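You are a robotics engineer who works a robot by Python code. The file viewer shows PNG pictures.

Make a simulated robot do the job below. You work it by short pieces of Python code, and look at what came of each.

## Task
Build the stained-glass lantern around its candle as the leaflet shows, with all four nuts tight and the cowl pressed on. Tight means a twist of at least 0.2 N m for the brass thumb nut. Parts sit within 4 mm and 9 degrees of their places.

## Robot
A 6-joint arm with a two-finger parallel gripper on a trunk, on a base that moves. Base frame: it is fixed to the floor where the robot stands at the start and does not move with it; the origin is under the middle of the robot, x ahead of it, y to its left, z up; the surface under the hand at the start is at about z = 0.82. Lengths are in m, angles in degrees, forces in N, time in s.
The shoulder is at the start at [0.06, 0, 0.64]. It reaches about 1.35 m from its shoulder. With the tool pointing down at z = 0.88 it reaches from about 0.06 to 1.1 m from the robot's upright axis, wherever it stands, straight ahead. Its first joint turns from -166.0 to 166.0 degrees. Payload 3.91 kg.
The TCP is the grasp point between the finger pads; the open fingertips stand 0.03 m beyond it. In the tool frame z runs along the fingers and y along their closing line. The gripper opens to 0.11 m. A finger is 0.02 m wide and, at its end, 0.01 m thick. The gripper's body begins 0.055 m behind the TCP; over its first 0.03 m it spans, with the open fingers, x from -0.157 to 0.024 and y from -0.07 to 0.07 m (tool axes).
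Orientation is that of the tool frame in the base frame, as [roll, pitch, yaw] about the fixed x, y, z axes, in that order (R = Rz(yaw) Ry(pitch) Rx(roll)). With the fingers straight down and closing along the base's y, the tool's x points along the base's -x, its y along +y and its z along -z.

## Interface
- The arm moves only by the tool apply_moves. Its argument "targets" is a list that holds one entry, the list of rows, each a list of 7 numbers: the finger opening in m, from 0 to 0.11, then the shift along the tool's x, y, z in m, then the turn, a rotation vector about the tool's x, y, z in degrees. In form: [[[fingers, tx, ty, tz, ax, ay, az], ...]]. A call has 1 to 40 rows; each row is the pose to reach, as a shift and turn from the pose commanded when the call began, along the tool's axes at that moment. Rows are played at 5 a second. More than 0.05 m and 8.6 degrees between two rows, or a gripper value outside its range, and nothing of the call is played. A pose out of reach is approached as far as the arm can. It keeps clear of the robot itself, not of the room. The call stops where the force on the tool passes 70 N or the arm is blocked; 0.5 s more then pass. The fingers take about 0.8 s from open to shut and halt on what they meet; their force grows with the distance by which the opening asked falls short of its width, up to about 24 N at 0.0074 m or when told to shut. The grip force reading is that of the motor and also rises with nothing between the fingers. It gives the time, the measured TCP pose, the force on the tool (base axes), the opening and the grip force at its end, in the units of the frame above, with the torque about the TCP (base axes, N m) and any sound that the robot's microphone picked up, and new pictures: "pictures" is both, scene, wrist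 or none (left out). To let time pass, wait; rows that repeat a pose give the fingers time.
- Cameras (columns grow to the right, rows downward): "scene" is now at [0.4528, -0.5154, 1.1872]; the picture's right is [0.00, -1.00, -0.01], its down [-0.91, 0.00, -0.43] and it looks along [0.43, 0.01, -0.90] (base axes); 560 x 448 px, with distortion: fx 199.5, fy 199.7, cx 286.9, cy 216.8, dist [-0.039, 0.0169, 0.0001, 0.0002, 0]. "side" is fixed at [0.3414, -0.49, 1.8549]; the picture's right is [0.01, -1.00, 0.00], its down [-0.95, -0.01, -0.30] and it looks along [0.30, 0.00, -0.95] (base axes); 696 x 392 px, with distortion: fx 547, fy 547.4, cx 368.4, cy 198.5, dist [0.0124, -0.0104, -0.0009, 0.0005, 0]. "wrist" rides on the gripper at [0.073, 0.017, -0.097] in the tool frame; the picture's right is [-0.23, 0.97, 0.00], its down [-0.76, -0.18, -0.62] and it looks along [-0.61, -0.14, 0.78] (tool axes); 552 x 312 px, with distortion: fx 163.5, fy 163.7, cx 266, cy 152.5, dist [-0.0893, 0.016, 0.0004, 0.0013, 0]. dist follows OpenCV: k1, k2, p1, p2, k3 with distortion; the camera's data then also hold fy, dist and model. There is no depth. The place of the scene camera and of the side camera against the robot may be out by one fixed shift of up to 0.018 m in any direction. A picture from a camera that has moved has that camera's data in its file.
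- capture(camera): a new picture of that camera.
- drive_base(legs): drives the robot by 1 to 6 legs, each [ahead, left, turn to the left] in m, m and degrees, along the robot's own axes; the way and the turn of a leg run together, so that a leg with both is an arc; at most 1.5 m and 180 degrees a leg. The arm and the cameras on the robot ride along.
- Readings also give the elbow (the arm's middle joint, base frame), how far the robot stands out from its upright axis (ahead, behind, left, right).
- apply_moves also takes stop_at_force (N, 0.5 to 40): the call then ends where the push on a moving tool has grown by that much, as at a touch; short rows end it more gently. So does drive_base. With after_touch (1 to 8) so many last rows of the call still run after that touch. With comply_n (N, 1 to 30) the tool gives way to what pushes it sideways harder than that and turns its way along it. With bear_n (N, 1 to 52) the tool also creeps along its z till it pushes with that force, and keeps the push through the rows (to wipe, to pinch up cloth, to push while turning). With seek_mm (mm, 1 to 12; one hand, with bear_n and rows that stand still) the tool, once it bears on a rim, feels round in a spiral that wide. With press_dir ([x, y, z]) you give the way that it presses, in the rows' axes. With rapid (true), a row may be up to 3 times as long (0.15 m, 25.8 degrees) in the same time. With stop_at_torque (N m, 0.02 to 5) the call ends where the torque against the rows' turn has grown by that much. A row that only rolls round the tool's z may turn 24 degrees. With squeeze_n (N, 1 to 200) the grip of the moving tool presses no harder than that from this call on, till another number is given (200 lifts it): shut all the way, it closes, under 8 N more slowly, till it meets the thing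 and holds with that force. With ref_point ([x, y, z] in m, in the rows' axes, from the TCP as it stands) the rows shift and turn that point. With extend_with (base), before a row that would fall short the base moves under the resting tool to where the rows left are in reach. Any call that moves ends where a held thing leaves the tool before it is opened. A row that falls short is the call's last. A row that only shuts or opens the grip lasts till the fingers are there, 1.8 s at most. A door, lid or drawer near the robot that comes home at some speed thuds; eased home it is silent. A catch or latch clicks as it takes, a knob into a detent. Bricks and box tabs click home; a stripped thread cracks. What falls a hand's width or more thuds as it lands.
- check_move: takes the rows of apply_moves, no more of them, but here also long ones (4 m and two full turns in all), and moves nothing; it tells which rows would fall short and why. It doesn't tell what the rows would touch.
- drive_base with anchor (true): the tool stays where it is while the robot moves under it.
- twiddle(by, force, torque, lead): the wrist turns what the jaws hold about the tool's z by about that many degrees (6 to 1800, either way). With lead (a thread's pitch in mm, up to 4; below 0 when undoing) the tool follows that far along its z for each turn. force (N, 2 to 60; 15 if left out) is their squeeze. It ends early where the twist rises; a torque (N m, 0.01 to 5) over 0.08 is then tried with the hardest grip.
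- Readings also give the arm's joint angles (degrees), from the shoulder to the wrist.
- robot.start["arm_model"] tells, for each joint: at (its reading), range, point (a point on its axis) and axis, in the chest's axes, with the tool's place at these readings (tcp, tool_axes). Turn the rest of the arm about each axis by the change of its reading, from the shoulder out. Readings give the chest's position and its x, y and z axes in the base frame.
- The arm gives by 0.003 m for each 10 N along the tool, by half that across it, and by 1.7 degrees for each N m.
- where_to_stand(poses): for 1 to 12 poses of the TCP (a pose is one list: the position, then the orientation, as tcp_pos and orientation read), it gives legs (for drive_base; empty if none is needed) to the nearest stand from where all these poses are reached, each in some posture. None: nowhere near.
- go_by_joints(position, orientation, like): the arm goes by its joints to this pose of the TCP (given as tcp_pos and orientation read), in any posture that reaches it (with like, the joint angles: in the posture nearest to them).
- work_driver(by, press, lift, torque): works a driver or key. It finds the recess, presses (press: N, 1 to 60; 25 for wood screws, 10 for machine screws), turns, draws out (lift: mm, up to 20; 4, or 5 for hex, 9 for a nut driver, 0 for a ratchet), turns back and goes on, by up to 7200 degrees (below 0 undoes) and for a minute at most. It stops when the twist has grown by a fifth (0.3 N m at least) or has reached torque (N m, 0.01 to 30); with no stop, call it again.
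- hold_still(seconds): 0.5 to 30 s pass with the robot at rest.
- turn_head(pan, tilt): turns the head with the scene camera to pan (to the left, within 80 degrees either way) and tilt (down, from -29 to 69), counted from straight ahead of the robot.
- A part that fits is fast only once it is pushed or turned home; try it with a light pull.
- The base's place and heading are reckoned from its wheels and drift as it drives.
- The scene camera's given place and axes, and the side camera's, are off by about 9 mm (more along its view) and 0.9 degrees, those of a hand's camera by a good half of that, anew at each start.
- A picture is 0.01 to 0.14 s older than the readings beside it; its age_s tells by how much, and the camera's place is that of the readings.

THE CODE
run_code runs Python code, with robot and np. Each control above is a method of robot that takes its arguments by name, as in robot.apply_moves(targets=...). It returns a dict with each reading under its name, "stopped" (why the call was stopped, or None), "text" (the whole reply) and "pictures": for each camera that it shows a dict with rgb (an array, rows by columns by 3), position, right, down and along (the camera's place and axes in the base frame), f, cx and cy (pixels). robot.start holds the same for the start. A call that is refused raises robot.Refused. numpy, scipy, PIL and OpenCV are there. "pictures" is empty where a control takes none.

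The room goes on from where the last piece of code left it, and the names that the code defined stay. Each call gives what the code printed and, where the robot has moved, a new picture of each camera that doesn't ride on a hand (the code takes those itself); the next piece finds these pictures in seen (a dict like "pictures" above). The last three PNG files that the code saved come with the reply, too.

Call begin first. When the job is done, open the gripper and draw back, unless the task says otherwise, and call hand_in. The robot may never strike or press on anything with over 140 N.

Request:
begin()

```text
The code runs in /workdir/runs/start0.
clock: 0.0
tcp_pos: [0.2937, -0.5175, 1.1562]
orientation: [-180.0, -0.1, -179.9]
wrist_force: [0.7, 0.0, 0.8]
moment: [0.0, 0.01, -0.03]
finger_gap: 0.1104
grasp_force: 0.1
joint angles: [65.8, -1.6, 0.0, 82.8, 0.0, 98.7, -65.8]
elbow: [0.0706, -0.0279, 1.2325]
robot x, y, heading: [-0.001, -0.0025, -0.3]
stands out: [0.453, 0.305, 0.305, 0.586]
chest position: [0.0615, -0.001, 0.6394]
chest axes: [[1.0, 0.0, -0.0017], [0.0, 1.0, 0.0017], [0.0017, -0.0017, 1.0]]
head pan, tilt: [0.6, -25.2]
at 0 s; pictures: scene, side
```

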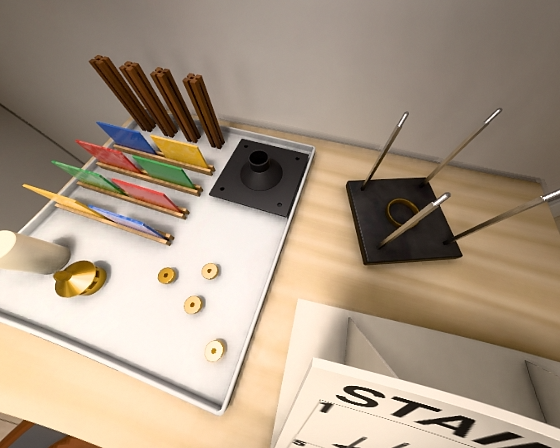

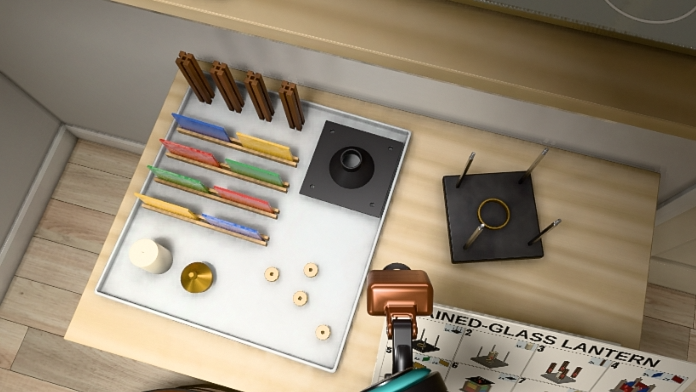

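```python
import json, os
from PIL import Image
print(os.getcwd())
s=robot.start
for k,v in s.items():
    if k=='pictures':
        for c,p in v.items():
            print(c,{a:(b if a!='rgb' else b.shape) for a,b in p.items()})
    else: print(k,v)
r=robot.capture(camera='wrist')
print(r.keys()); print(r['text'])
def save(p,name,scale=2,box=None):
    im=Image.fromarray(np.asarray(p['rgb'] if isinstance(p,dict) else p).astype(np.uint8))
    if box: im=im.crop(box)
    im=im.resize((int(im.width*scale),int(im.height*scale)),Image.LANCZOS)
    im.save(name)
save(r['pictures']['wrist'],'w.png',2)
save(s['pictures']['scene'],'sc.png',2)
save(s['pictures']['side'],'si.png',2)
```

```text
/workdir/runs/start0
stopped None
text clock: 0.0
tcp_pos: [0.2937, -0.5175, 1.1562]
orientation: [-180.0, -0.1, -179.9]
wrist_force: [0.7, 0.0, 0.8]
moment: [0.0, 0.01, -0.03]
finger_gap: 0.1104
grasp_force: 0.1
joint angles: [65.8, -1.6, 0.0, 82.8, 0.0, 98.7, -65.8]
elbow: [0.0706, -0.0279, 1.2325]
robot x, y, heading: [-0.001, -0.0025, -0.3]
stands out: [0.453, 0.305, 0.305, 0.586]
chest position: [0.0615, -0.001, 0.6394]
chest axes: [[1.0, 0.0, -0.0017], [0.0, 1.0, 0.0017], [0.0017, -0.0017, 1.0]]
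head pan, tilt: [0.6, -25.2]
clock 0.0
tcp_pos [0.2937, -0.5175, 1.1562]
orientation [-180.0, -0.1, -179.9]
wrist_force [0.7, 0.0, 0.8]
moment [0.0, 0.01, -0.03]
finger_gap 0.1104
grasp_force 0.1
joint angles [65.8, -1.6, 0.0, 82.8, 0.0, 98.7, -65.8]
elbow [0.0706, -0.0279, 1.2325]
robot x, y, heading [-0.001, -0.0025, -0.3]
stands out [0.453, 0.305, 0.305, 0.586]
chest position [0.0615, -0.001, 0.6394]
chest axes [[1.0, 0.0, -0.0017], [0.0, 1.0, 0.0017], [0.0017, -0.0017, 1.0]]
head pan, tilt [0.6, -25.2]
scene {'position': array([ 0.4528, -0.5154,  1.1872]), 'right': array([ 3.000e-04, -9.999e-01, -1.110e-02]), 'down': array([-0.905 ,  0.0044, -0.4254]), 'along': array([ 0.4255,  0.0101, -0.9049]), 'f': 199.5, 'cx': 286.9, 'cy': 216.8, 'fy': 199.7, 'dist': array([-0.039 ,  0.0169,  0.0001,  0.0002,  0.    ]), 'model': 'radial', 'age_s': 0.041, 'rgb': (448, 560, 3)}
wrist {'position': array([ 0.2215, -0.4992,  1.2529]), 'right': array([ 2.276e-01,  9.737e-01, -5.000e-04]), 'down': array([ 0.7616, -0.1776,  0.6232]), 'along': array([ 0.6067, -0.1422, -0.782 ]), 'f': 163.5, 'cx': 266.0, 'cy': 152.5, 'fy': 163.7, 'dist': array([-0.0893,  0.016 ,  0.0004,  0.0013,  0.    ]), 'model': 'radial', 'age_s': 0.032, 'rgb': (312, 552, 3)}
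side {'position': array([ 0.3414, -0.49  ,  1.8549]), 'right': array([ 0.0087, -1.    ,  0.    ]), 'down': array([-0.954 , -0.0083, -0.2996]), 'along': array([ 0.2996,  0.0026, -0.9541]), 'f': 547.0, 'cx': 368.4, 'cy': 198.5, 'fy': 547.4, 'dist': array([ 0.0124, -0.0104, -0.0009,  0.0005,  0.    ]), 'model': 'radial', 'age_s': 0.081, 'rgb': (392, 696, 3)}
arm_model {'at': [65.76, -1.56, 0.0, 82.81, 0.0, 98.67, -65.78], 'range': [[-164.0, 164.0], [-84.0, 118.0], [0.0, 0.0], [2.0, 147.0], [-164.0, 164.0], [-115.0, 115.0], [-172.0, 172.0]], 'point': [[-0.0008, 0.0008, -0.1494], [-0.0011, 0.0011, 0.0006], [-0.0034, 0.0058, 0.1784], [0.0102, -0.0253, 0.5945], [0.0783, -0.1766, 0.6673], [0.2292, -0.5118, 0.7247], [0.2293, -0.512, 0.6547]], 'axis': [[0.0017, -0.0017, -1.0], [0.9118, 0.4106, 0.0009], [0.0, 0.0, 0.0], [0.9118, 0.4106, 0.0009], [0.4055, -0.9009, 0.1545], [0.9118, 0.4106, 0.0009], [0.0023, -0.003, -1.0]], 'slides': [False, False, False, False, False, False, False], 'tcp': [0.2296, -0.5124, 0.5197], 'tool_axes': [[-1.0, -0.0003, -0.0023], [-0.0003, 1.0, -0.003], [0.0023, -0.003, -1.0]]}
dict_keys(['stopped', 'text', 'taken', 'pictures'])
taken
at 0 s; pictures: w.png, sc.png, si.png
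```

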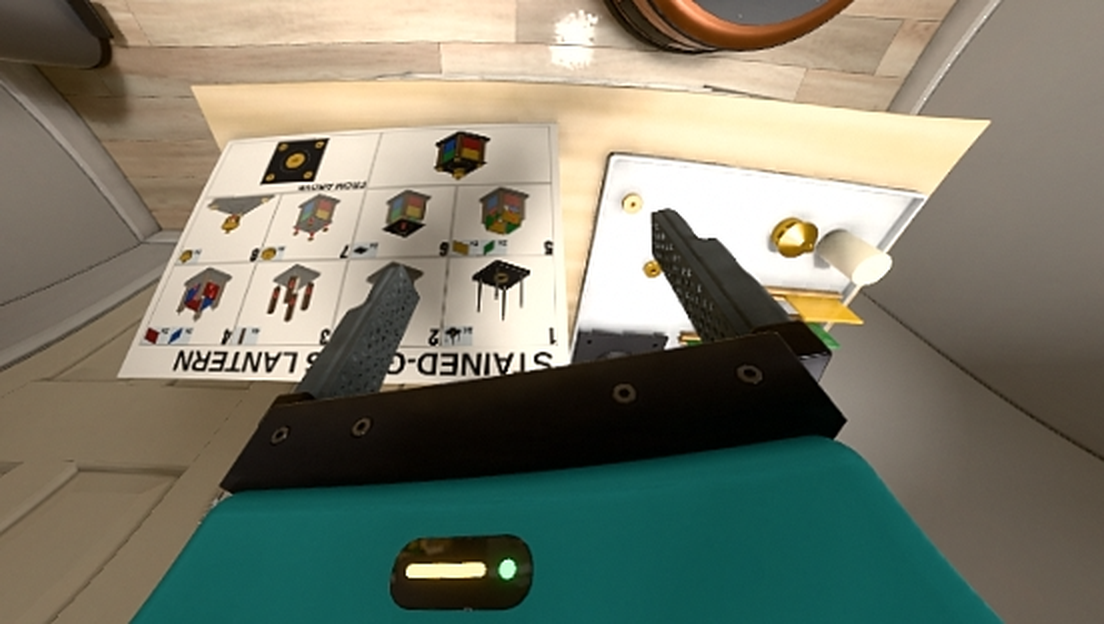

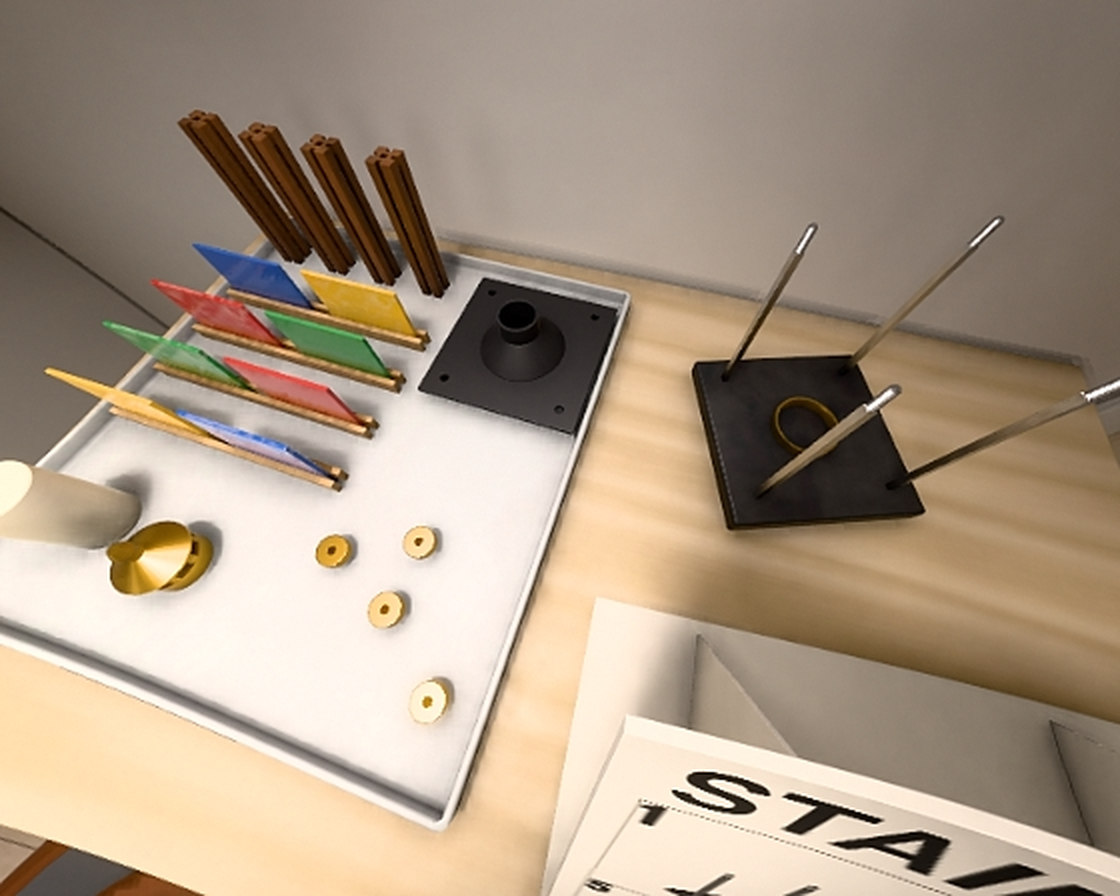

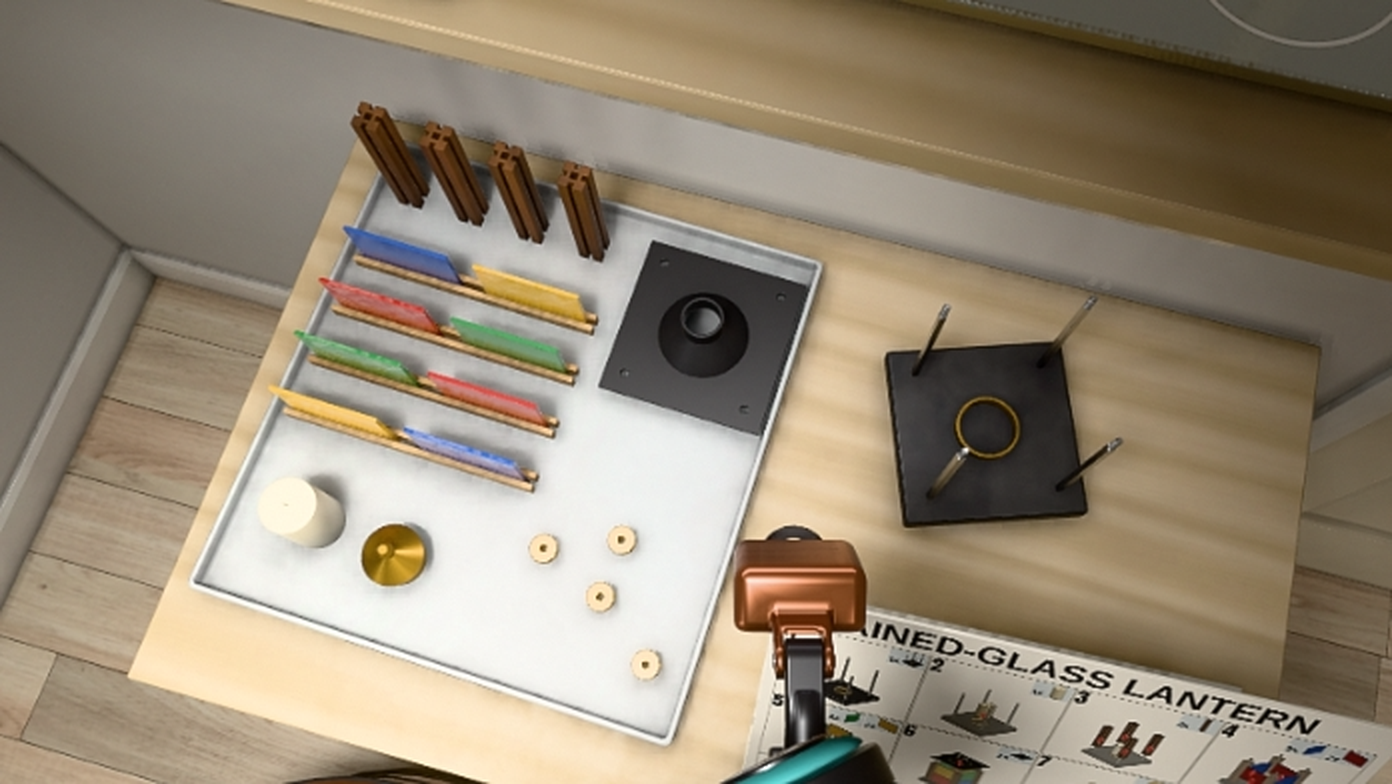

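```python
import cv2, time
from scipy.spatial.transform import Rotation as Rot
np.set_printoptions(precision=4,suppress=True,linewidth=160)
def proj(p,X):
    X=np.atleast_2d(np.asarray(X,float)); d=X-p['position']
    x=d@p['right']/(d@p['along']); y=d@p['down']/(d@p['along'])
    k1,k2,p1,p2,k3=p['dist']; r2=x*x+y*y; f=1+k1*r2+k2*r2**2+k3*r2**3
    xd=x*f+2*p1*x*y+p2*(r2+2*x*x); yd=y*f+p1*(r2+2*y*y)+2*p2*x*y
    return np.stack([p['cx']+p['f']*xd,p['cy']+p['fy']*yd],1)
def rayc(p,uv):
    uv=np.atleast_2d(np.asarray(uv,float))
    xd=(uv[:,0]-p['cx'])/p['f']; yd=(uv[:,1]-p['cy'])/p['fy']
    k1,k2,p1,p2,k3=p['dist']; x=xd.copy(); y=yd.copy()
    for i in range(40):
        r2=x*x+y*y; f=1+k1*r2+k2*r2**2+k3*r2**3
        x=(xd-2*p1*x*y-p2*(r2+2*x*x))/f; y=(yd-p1*(r2+2*y*y)-2*p2*x*y)/f
    return np.stack([x,y,np.ones_like(x)],1)
def ray(p,uv):
    c=rayc(p,uv); d=c[:,:1]*p['right']+c[:,1:2]*p['down']+p['along']
    return d/np.linalg.norm(d,axis=1,keepdims=True)
def onz(p,uv,z):
    d=ray(p,uv); t=(z-p['position'][2])/d[:,2]
    return p['position']+d*t[:,None]
def tri(obs):
    A=np.zeros((3,3)); b=np.zeros(3)
    for p,uv in obs:
        d=ray(p,uv)[0]; M=np.eye(3)-np.outer(d,d); A+=M; b+=M@p['position']
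    X=np.linalg.solve(A,b)
    return X,[np.round(proj(p,X)[0]-uv,1) for p,uv in obs]
S0=robot.start['pictures']
r=robot.turn_head(pan=0,tilt=20)
print(r['text'])
p=r['pictures']['scene']; print({a:b for a,b in p.items() if a!='rgb'})
save(p,'sc.png',2)
```

```text
clock: 1.5
tcp_pos: [0.2939, -0.5177, 1.1559]
orientation: [179.9, -0.1, -179.9]
wrist_force: [0.2, 0.3, -0.4]
moment: [0.02, 0.0, 0.04]
finger_gap: 0.1104
grasp_force: 0.1
joint angles: [65.7, -1.5, 0.0, 82.8, 0.0, 98.7, -65.8]
elbow: [0.0747, -0.029, 1.2337]
robot x, y, heading: [-0.001, -0.0025, -0.3]
stands out: [0.41, 0.305, 0.305, 0.587]
chest position: [0.0615, -0.001, 0.6394]
chest axes: [[1.0, 0.0, -0.0017], [0.0, 1.0, 0.0017], [0.0017, -0.0017, 1.0]]
head pan, tilt: [0.1, 20.0]
{'position': array([ 0.3611, -0.5165,  1.1634]), 'right': array([ 0.0003, -1.    , -0.0025]), 'down': array([-0.9391, -0.0012,  0.3435]), 'along': array([-0.3435,  0.0022, -0.9391]), 'f': 199.5, 'cx': 286.9, 'cy': 216.8, 'fy': 199.7, 'dist': array([-0.039 ,  0.0169,  0.0001,  0.0002,  0.    ]), 'model': 'radial', 'age_s': 0.042}
at 2 s; pictures: scene, side, sc.png
```

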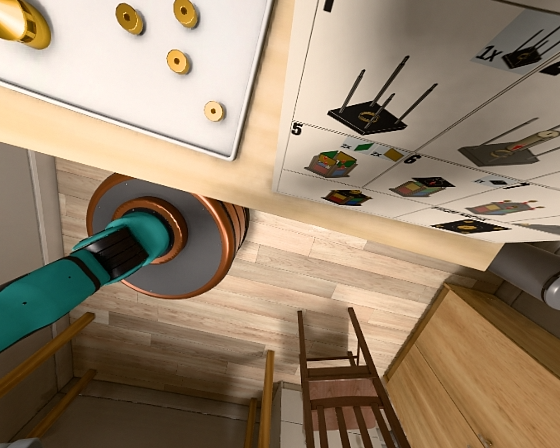

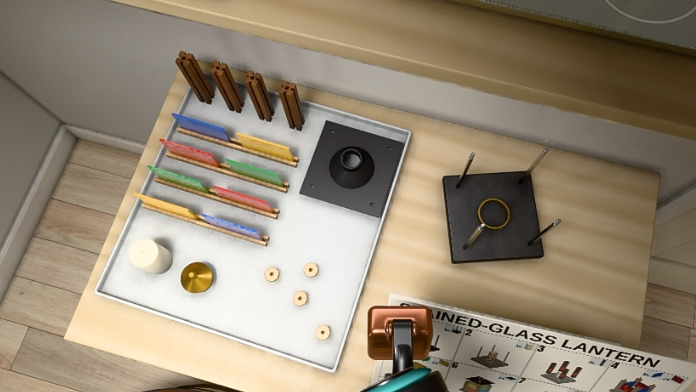

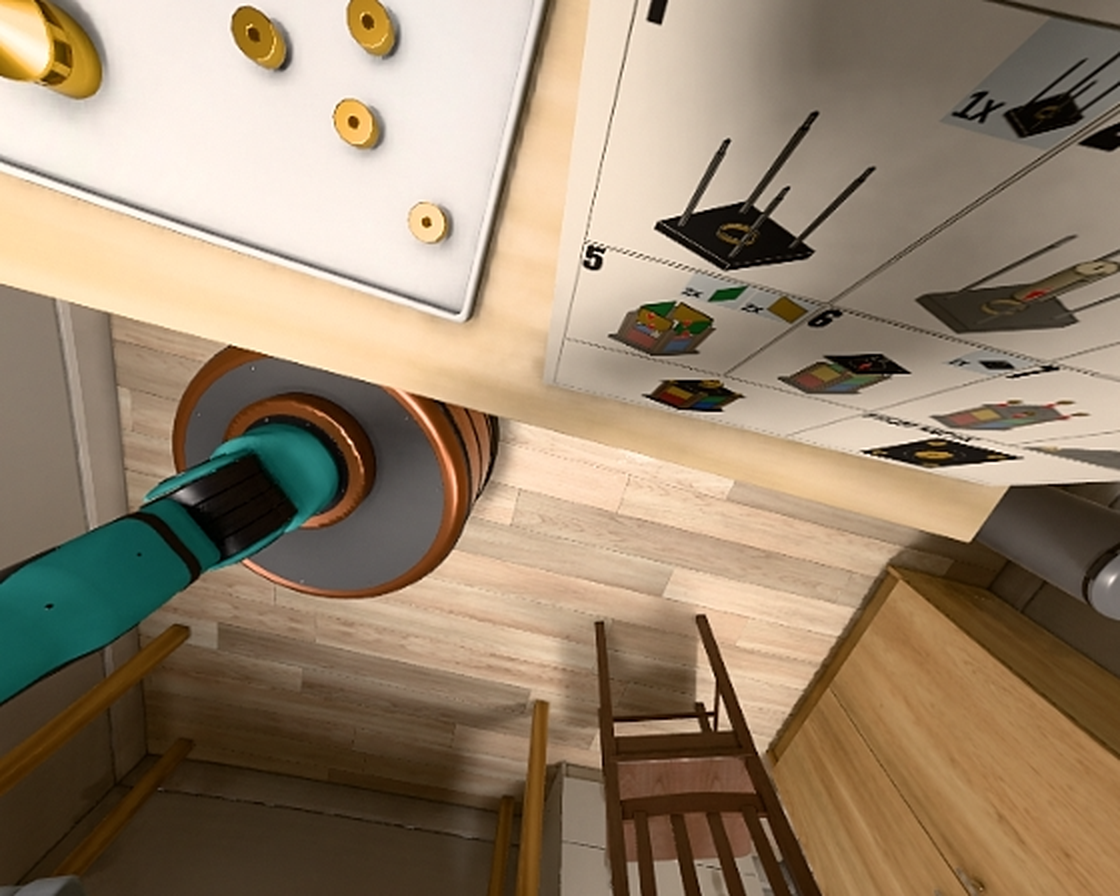

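```python
P20=p
side1=seen['side']
r=robot.turn_head(pan=0,tilt=-29)
p=r['pictures']['scene']; print({a:b for a,b in p.items() if a!='rgb'}); print(r['text'])
sc,si,wr=S0['scene'],S0['side'],S0['wrist']
print('leaflet TL',tri([(sc,(313,358)),(side1,(392,294)),(wr,(284,194))]))
print('leaflet TR',onz(wr,(59,188),1.09))
print('tray corners')
print(tri([(sc,(314.5,146.5)),(si,(411,131))]))
print(tri([(sc,(222,413)),(si,(334,371)),(wr,(305,77))]))
print('rod tops')
for a,b in [((406,113),(473,153)),((499,110),(546.5,149)),((447,195),(482,225))]: print(tri([(sc,a),(si,b)]))
print('rod bottoms')
for a,b in [((363,188),(458,186)),((426,183),(521.5,181)),((381,246),(466,248)),((447,243),(530,244))]: print(tri([(sc,a),(si,b)]))
print('post tops')
for a,b in [((99,59),(185,56)),((129,65),(219,65)),((160,72),(253,75)),((192,77),(288,86))]: print(tri([(sc,a),(si,b)]))
print('nuts')
for a,b in [((166,275),(271.5,274)),((209.5,270.5),(311,270)),((192,304.5),(300,298)),((214,351),(323,332))]: print(tri([(sc,a),(si,b)]))
```

```text
{'position': array([ 0.4587, -0.5165,  1.1912]), 'right': array([ 0.0004, -1.    , -0.0025]), 'down': array([-0.879 ,  0.0009, -0.4769]), 'along': array([ 0.4769,  0.0024, -0.879 ]), 'f': 199.5, 'cx': 286.9, 'cy': 216.8, 'fy': 199.7, 'dist': array([-0.039 ,  0.0169,  0.0001,  0.0002,  0.    ]), 'model': 'radial', 'age_s': 0.05}
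clock: 3.1
tcp_pos: [0.2939, -0.5177, 1.1559]
orientation: [179.9, -0.1, -179.9]
wrist_force: [0.3, 0.5, 0.4]
moment: [0.0, 0.03, 0.02]
finger_gap: 0.1104
grasp_force: 0.0
joint angles: [65.7, -1.5, 0.0, 82.8, 0.0, 98.7, -65.8]
elbow: [0.0747, -0.029, 1.2337]
robot x, y, heading: [-0.001, -0.0025, -0.3]
stands out: [0.457, 0.305, 0.305, 0.587]
chest position: [0.0615, -0.001, 0.6394]
chest axes: [[1.0, 0.0, -0.0017], [0.0, 1.0, 0.0017], [0.0017, -0.0017, 1.0]]
head pan, tilt: [0.1, -28.6]
leaflet TL (array([ 0.4385, -0.5222,  1.0913]), [array([ -6.9, -10. ]), array([0.3, 3.1]), array([-1.2,  1.2])])
leaflet TR [[ 0.3422 -0.9122  1.09  ]]
tray corners
(array([ 0.8099, -0.5755,  0.8257]), [array([-0.9, -0.1]), array([1.1, 0.2])])
(array([ 0.3353, -0.4311,  0.8583]), [array([ 1.6, -2.4]), array([0.4, 2.8]), array([1.2, 1.1])])
rod tops
(array([ 0.6827, -0.6629,  1.015 ]), [array([-2.9, -1.5]), array([2. , 1.5])])
(array([ 0.689 , -0.7842,  1.0151]), [array([-3.4, -2.5]), array([1.9, 2.4])])
(array([ 0.5571, -0.6681,  1.0221]), [array([-2.6, -3.5]), array([1.2, 2.3])])
rod bottoms
(array([ 0.6843, -0.6657,  0.8396]), [array([-1.8, -1.3]), array([1.7, 1.5])])
(array([ 0.6854, -0.7845,  0.8605]), [array([-2.3, -2.7]), array([2., 3.])])
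(array([ 0.5543, -0.6693,  0.8634]), [array([-0.9, -2.5]), array([0.6, 2.2])])
(array([ 0.5624, -0.7892,  0.8576]), [array([-1.2, -3.4]), array([0.6, 3.2])])
post tops
(array([ 0.8853, -0.1519,  0.9804]), [array([-0.4,  0.2]), array([ 0.4, -0.3])])
(array([ 0.8677, -0.2148,  0.9795]), [array([-0.2,  0.1]), array([ 0.2, -0.1])])
(array([ 0.8496, -0.2771,  0.9764]), [array([-0.2,  0.1]), array([ 0.2, -0.1])])
(array([ 0.8268, -0.3425,  0.979 ]), [array([-0.5,  0.2]), array([ 0.5, -0.2])])
nuts
(array([ 0.5067, -0.3103,  0.8525]), [array([ 0.2, -1.5]), array([0. , 1.3])])
(array([ 0.5146, -0.3825,  0.8522]), [array([ 0.2, -1.5]), array([-0. ,  1.3])])
(array([ 0.462 , -0.3666,  0.8617]), [array([-0.3, -1.8]), array([0.4, 1.4])])
(array([ 0.4031, -0.4115,  0.871 ]), [array([-1. , -1.5]), array([0.9, 1. ])])
at 3 s; pictures: scene, side
```

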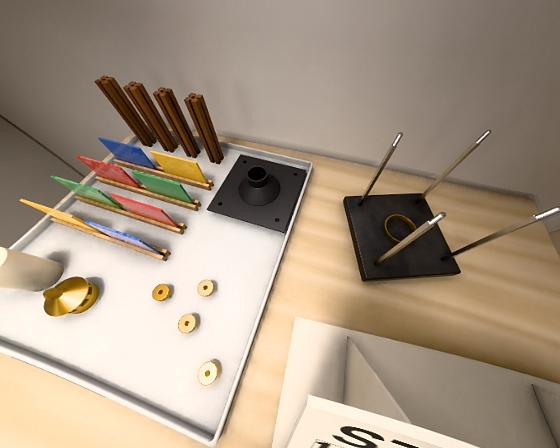

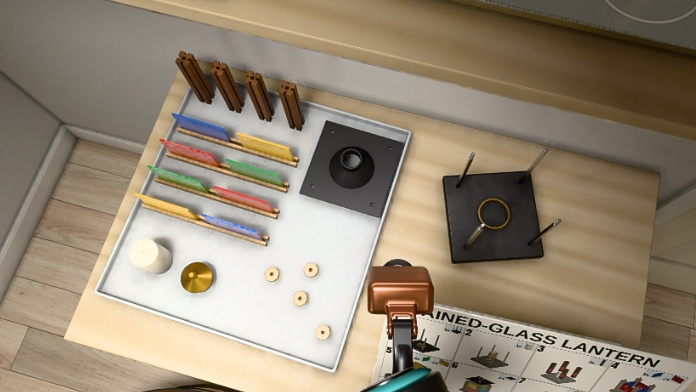

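```python
class St: pass
G=St(); G.last=r; G.gap=0.11
def Rof(r): return Rot.from_euler('xyz',r['orientation'],degrees=True).as_matrix()
G.p=np.array(r['tcp_pos']); G.R=Rof(r)   # commanded pose estimate
def Rz(a): return Rot.from_euler('z',a,degrees=True).as_matrix()
def Ry(a): return Rot.from_euler('y',a,degrees=True).as_matrix()
def Rx(a): return Rot.from_euler('x',a,degrees=True).as_matrix()
RD=np.diag([-1.,1,-1])
def Rt(yaw=0,pitch=0,roll=0):
    # yaw: heading of the head boom (tool -x); pitch>0 tips the fingers toward the boom heading (boom goes up)
    return Rz(yaw)@Ry(-pitch)@Rx(roll)@RD
def brief(r):
    R=Rof(r); 
    print('t',r['clock'],'tcp',np.array(r['tcp_pos']),'ori',r['orientation'],'F',r['wrist_force'],'M',r['moment'],'gap',r['finger_gap'],'gf',r['grasp_force'],'stop',r['stopped'])
    known=('clock','tcp_pos','orientation','wrist_force','moment','finger_gap','grasp_force','joint angles','elbow','robot x, y','stands out','chest','head pan')
    for l in r['text'].split('\n'):
        if not l.startswith(known): print('   >',l)
def mkrows(wps,gap,step=0.04,astep=7.0,p0=None,R0=None):
    p0=G.p if p0 is None else p0; R0=G.R if R0 is None else R0
    rows=[]; pp,Rp=p0,R0
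    for p,R in wps:
        p=np.asarray(p,float)
        rv=Rot.from_matrix(Rp.T@R).as_rotvec()
        n=int(max(1,np.ceil(np.linalg.norm(p-pp)/step),np.ceil(np.degrees(np.linalg.norm(rv))/astep)))
        for i in range(1,n+1):
            pi=pp+(p-pp)*i/n; Ri=Rp@Rot.from_rotvec(rv*i/n).as_matrix()
            rows.append((pi,Ri))
        pp,Rp=p,R
    return rows
def rel(rows,gap,p0,R0):
    return [[float(gap)]+[float(v) for v in R0.T@(pi-p0)]+[float(v) for v in np.degrees(Rot.from_matrix(R0.T@Ri).as_rotvec())] for pi,Ri in rows]
def sync(r):
    G.last=r; G.p=np.array(r['tcp_pos']); G.R=Rof(r)
def go(p=None,R=None,gap=None,step=0.04,astep=7.0,via=(),hold=0,quiet=False,**kw):
    p=G.p if p is None else np.asarray(p,float); R=G.R if R is None else R
    if gap is not None: G.gap=gap
    rows=mkrows(list(via)+[(p,R)],G.gap,step,astep); rows+= [rows[-1]]*hold
    while rows:
        n=min(40,len(rows))
        # keep the turn of a chunk under 150 deg
        while n>1 and max(np.degrees(Rot.from_matrix(G.R.T@x[1]).magnitude()) for x in rows[:n])>150: n-=1
        ch,rows=rows[:n],rows[n:]
        r=robot.apply_moves(targets=[rel(ch,G.gap,G.p,G.R)],**kw); G.last=r
        if r['stopped'] or 'bear_n' in kw or 'comply_n' in kw:
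            sync(r); break
        G.p,G.R=ch[-1][0].copy(),ch[-1][1].copy()
    if not quiet or r['stopped']: brief(r)
    return r
def chk(p,R,via=()):
    rows=mkrows(list(via)+[(p,R)],G.gap,0.1,15)
    r=robot.check_move(targets=[rel(rows,G.gap,G.p,G.R)]); print(r['text']); return r
LOG=[]
def cap(c='scene'):
    p=robot.capture(camera=c)['pictures'][c]; p=dict(p); p['cam']=c; p['tcp']=np.array(G.last['tcp_pos']); p['R']=Rof(G.last); p['head']=G.last['head pan, tilt']; p['id']=len(LOG); LOG.append(p); return p
chk([0.05,-0.6,1.15],Rt(-14,25))
```

```text
every row is in reach
at 3 s; pictures: scene, side
```

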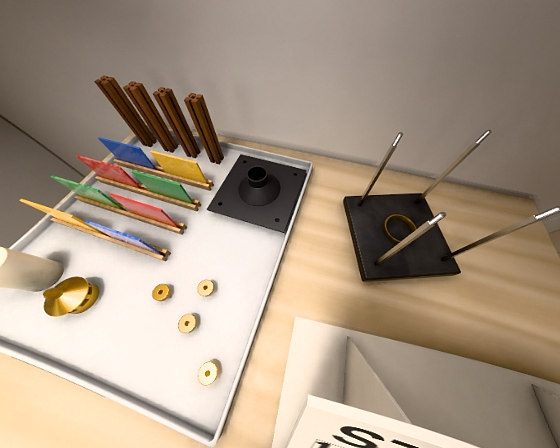

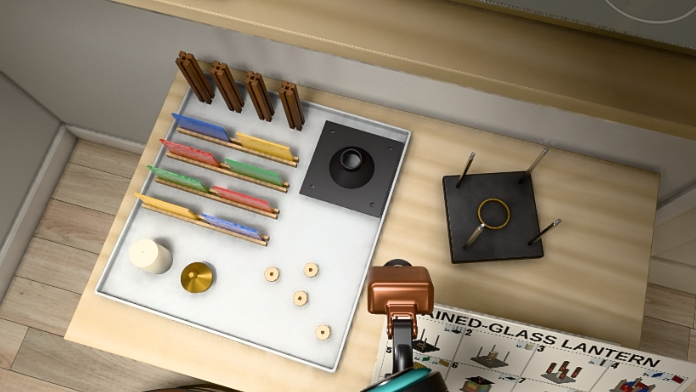

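```python
a=cap('scene'); b=cap('wrist')
go([0.05,-0.6,1.12],Rt(-14,20),via=[([0.2,-0.55,1.18],Rt(-7,5))])
a=cap('scene'); b=cap('wrist')
print(a['position'],a['along'])
save(a,'sc.png',2); save(b,'w.png',2)
```

```text
t 5.7 tcp [ 0.0484 -0.5975  1.1183] ori [-179.8, 20.3, 165.8] F [-0.1, -0.7, 0.2] M [-0.02, -0.01, 0.0] gap 0.1104 gf 0.0 stop None
   > joints allow a turn about the tool's z of: [250.0, -90.0]
[ 0.1857 -0.6324  1.2105] [ 0.7301 -0.1855 -0.6576]
at 6 s; pictures: scene, side, sc.png, w.png
```

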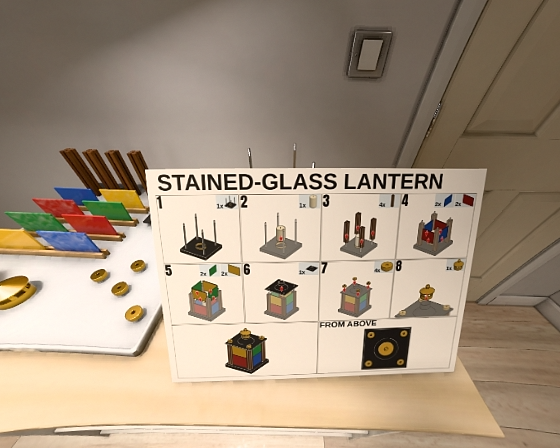

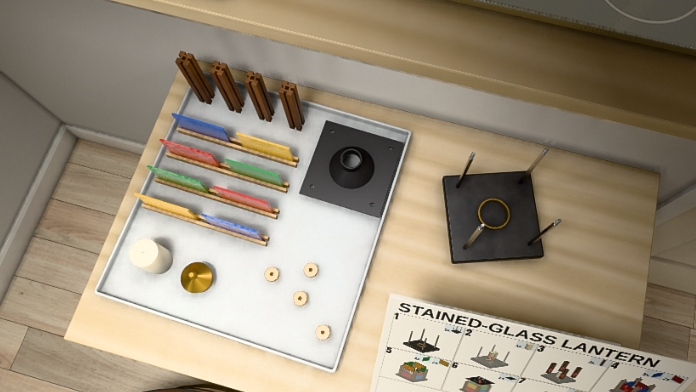

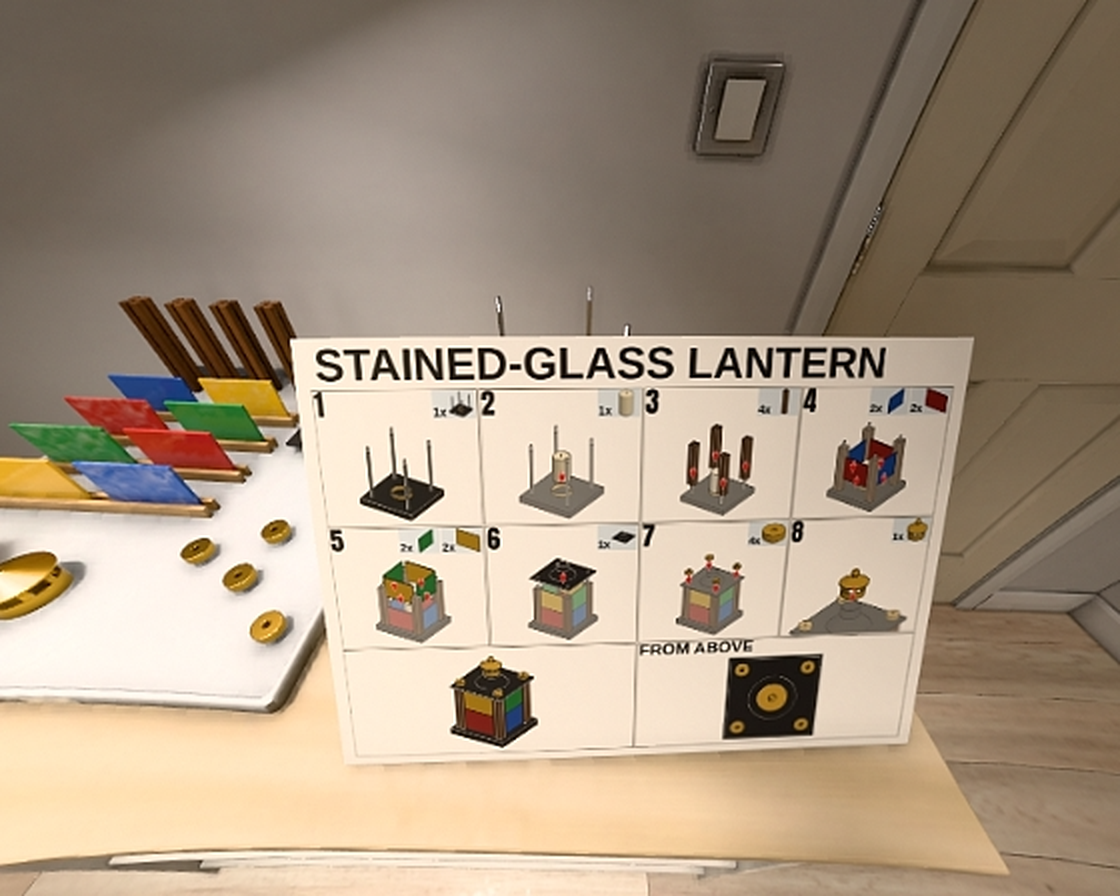

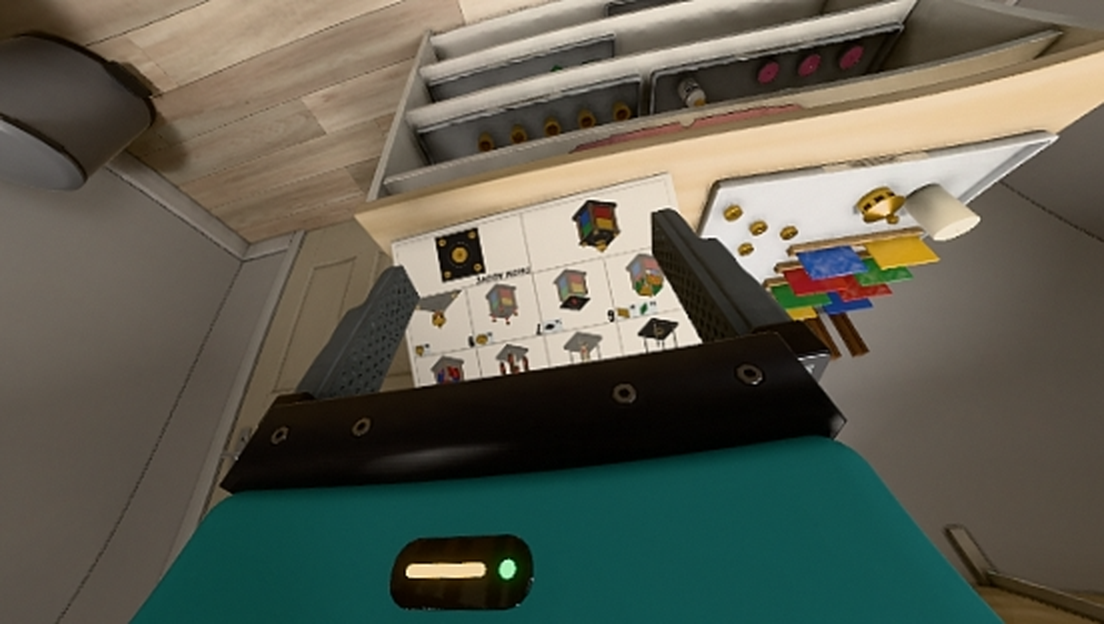

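```python
print(onz(a,[(172,382),(454,371)],0.825))
print(tri([(a,(145.5,169.5)),(sc,(313,358))]))
print(tri([(a,(487,169)),(wr,(59,188))]))
print(tri([(a,(172,382)),(wr,(278,62))]))
```

```text
[[ 0.2856 -0.4769  0.825 ]
 [ 0.1909 -0.9057  0.825 ]]
(array([ 0.4357, -0.5225,  1.0987]), [array([ 1.6, -0.5]), array([-4.2,  2.3])])
(array([ 0.3528, -0.9514,  1.0807]), [array([-3.9,  3.7]), array([-3.6,  2.2])])
(array([ 0.2847, -0.4867,  0.8472]), [array([ 1.2, -4.3]), array([ 0.1, -2.4])])
at 6 s; pictures: none, as the robot has not moved
```

```python
camoff=a['R'].T@(a['position']-a['tcp']); print(camoff)
TL=np.array([0.44,-0.52,1.095]); BL=np.array([0.2856,-0.48,0.83]); ex=np.array([-0.216,-0.976,0]); ey=BL-TL; nrm=np.array([-0.836,0.185,0.515])
def leafview(u,v,d,pitch=28):
    R=Rt(-12.5,pitch); c=TL+ex*0.44*u+ey*v+nrm*d
    return c-R@camoff,R
p_,R_=leafview(0.2,0.55,0.13); print(p_)
go(p_,R_)
a=cap('scene'); save(a,'l1.png',2.5)
p_,R_=leafview(0.8,0.38,0.12); print(p_)
go(p_,R_)
a=cap('scene'); save(a,'l2.png',2.5)
```

```text
[-0.1649 -0.0003 -0.0373]
[ 0.1025 -0.5318  0.9059]
t 7.5 tcp [ 0.1016 -0.5296  0.9073] ori [-180.0, 28.1, 167.4] F [0.4, 0.0, 0.0] M [0.05, 0.0, -0.02] gap 0.1104 gf 0.1 stop None
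   > joints allow a turn about the tool's z of: [260.0, -70.0]
[ 0.08   -0.7982  0.9458]
t 9.6 tcp [ 0.0786 -0.796   0.9469] ori [179.9, 28.0, 167.5] F [-0.3, -0.1, -0.4] M [0.0, 0.03, 0.02] gap 0.1104 gf 0.1 stop None
   > joints allow a turn about the tool's z of: [260.0, -80.0]
at 10 s; pictures: scene, side, l1.png, l2.png
```

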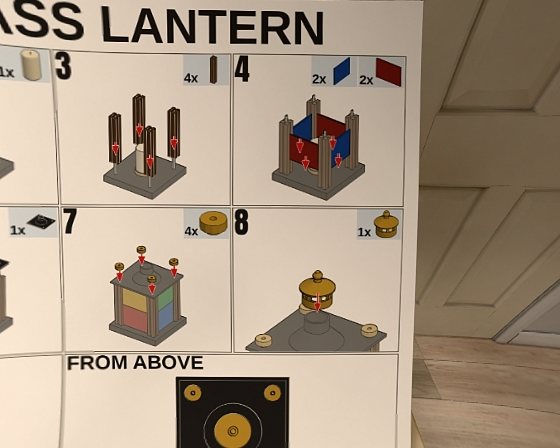

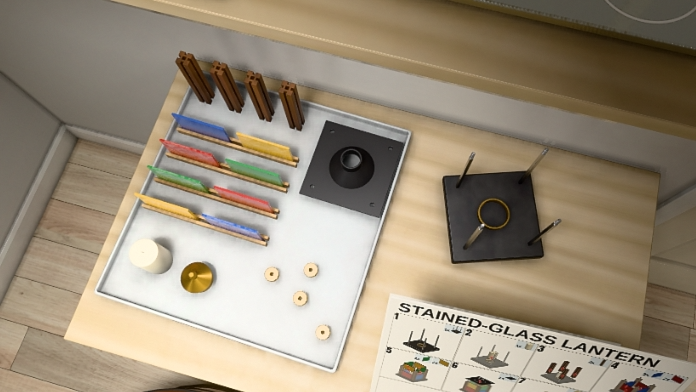

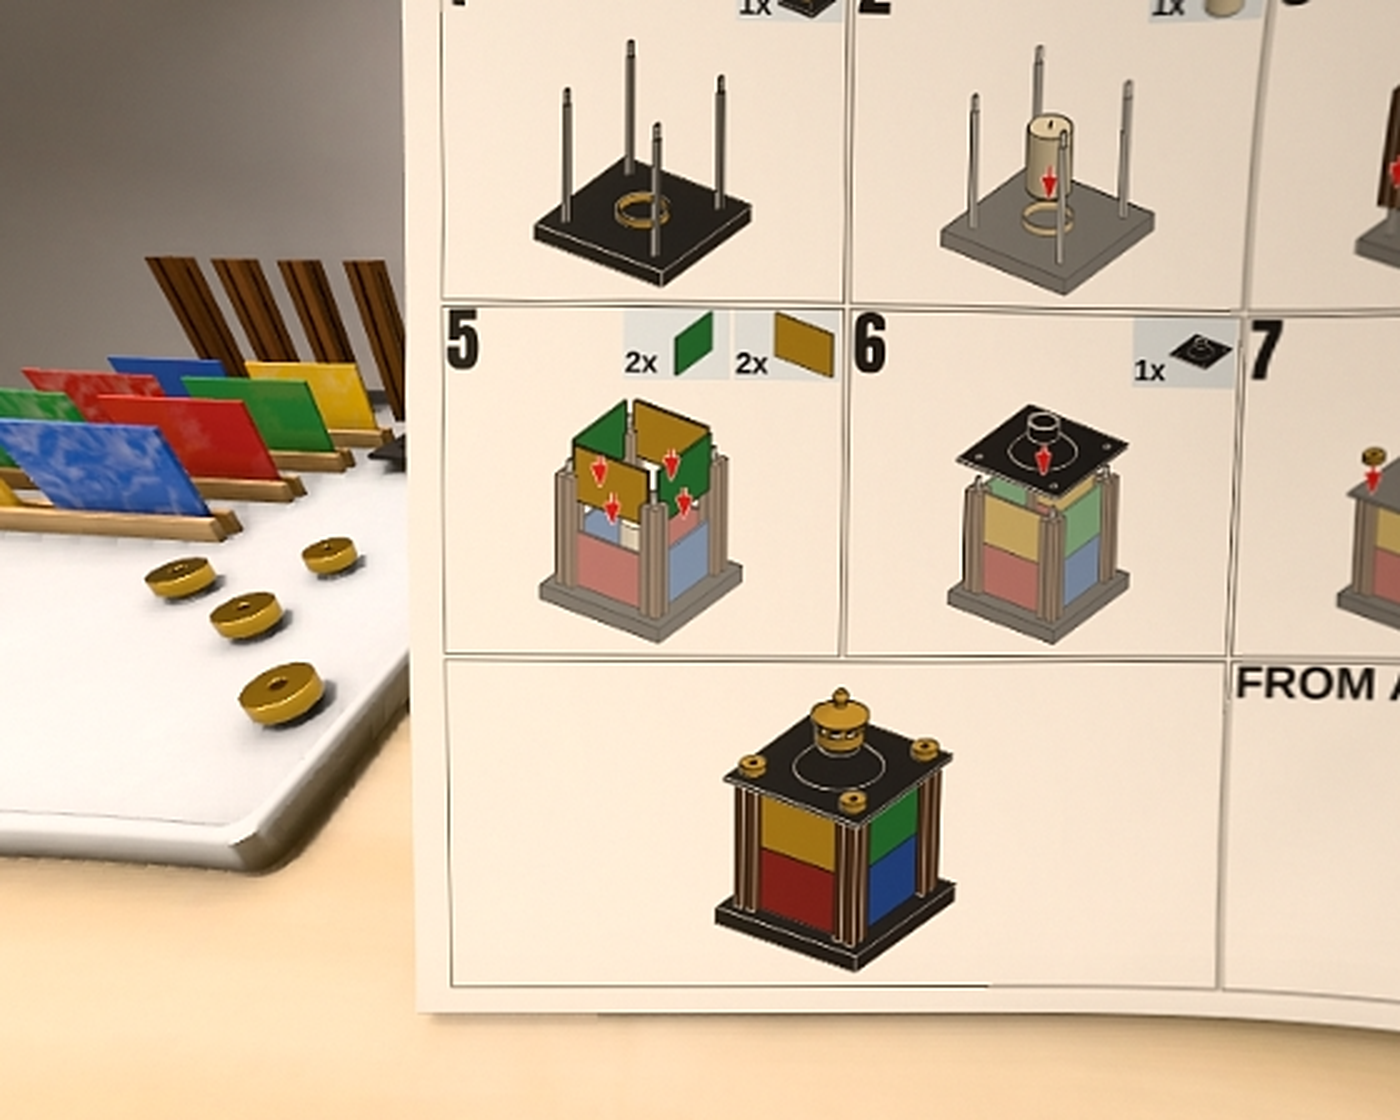

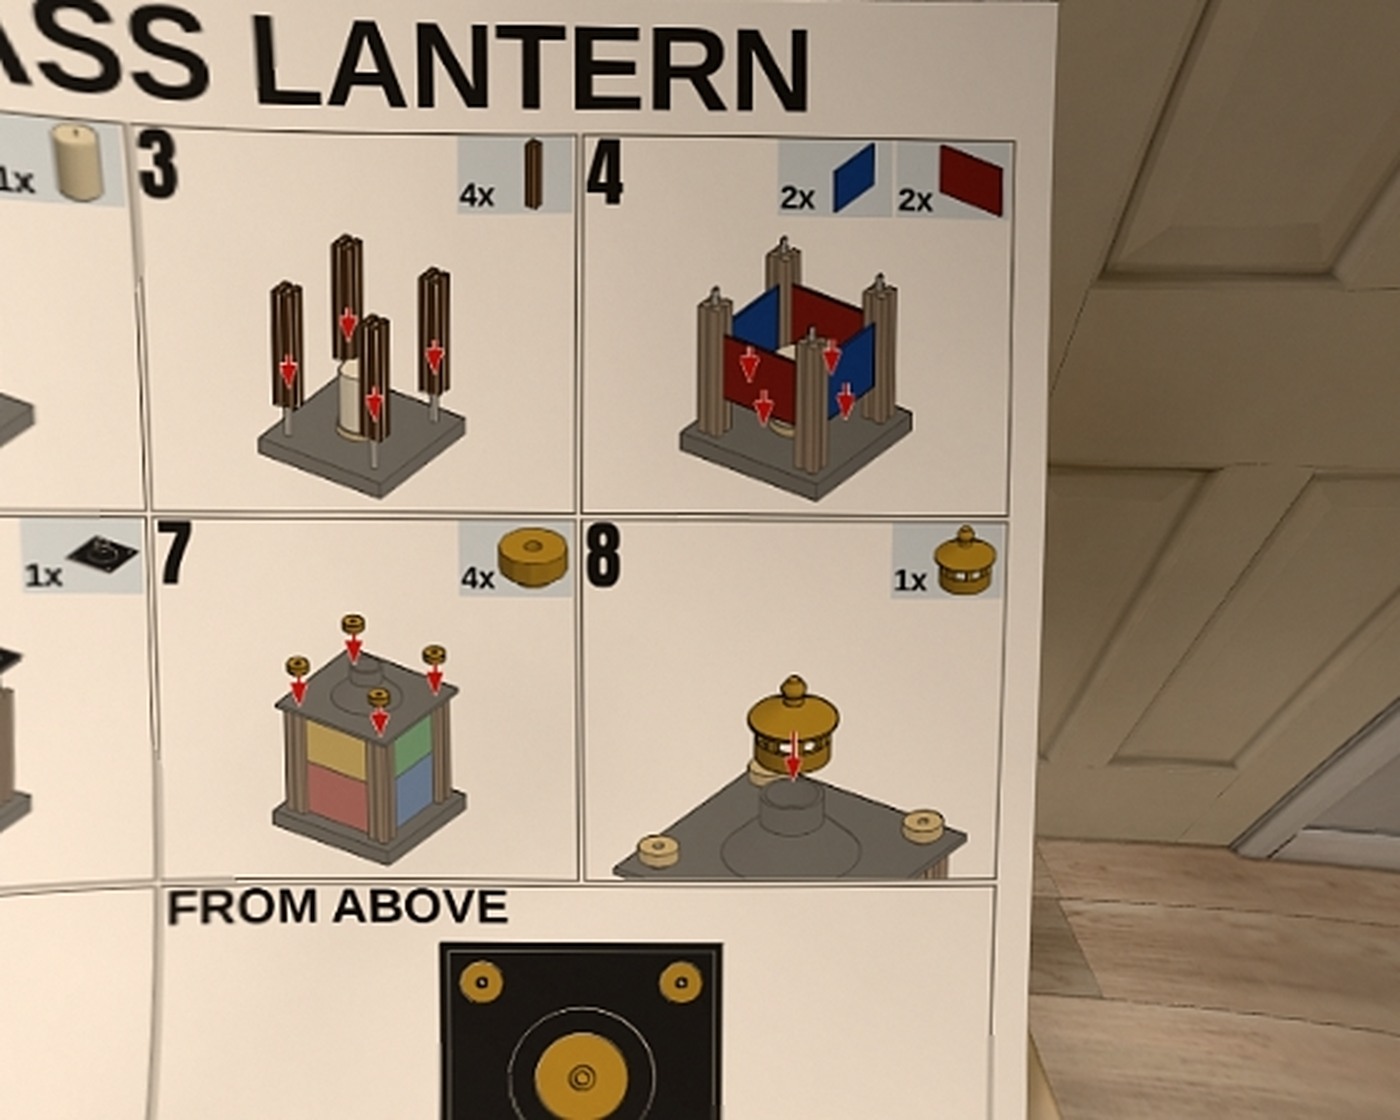

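```python
go([0.1,-0.45,1.2],Rt(-12,45),via=[([0.04,-0.75,1.0],Rt(-12.5,28)),([0.04,-0.55,1.15],Rt(-12.5,35))])
a=cap('scene'); save(a,'l1.png',2)
go([0.15,-0.25,1.2],Rt(-25,35))
a2=cap('scene'); save(a2,'l2.png',2)
```

```text
t 13.0 tcp [ 0.1011 -0.4483  1.2008] ori [179.9, 45.1, 167.9] F [0.2, 0.2, 0.7] M [0.0, -0.02, -0.01] gap 0.1104 gf 0.0 stop None
   > joints allow a turn about the tool's z of: [250.0, -80.0]
t 15.5 tcp [ 0.1497 -0.2453  1.2   ] ori [-179.8, 35.0, 154.9] F [0.0, -0.3, -0.2] M [-0.01, 0.01, 0.0] gap 0.1104 gf 0.0 stop None
   > joints allow a turn about the tool's z of: [230.0, -100.0]
at 16 s; pictures: scene, side, l1.png, l2.png
```

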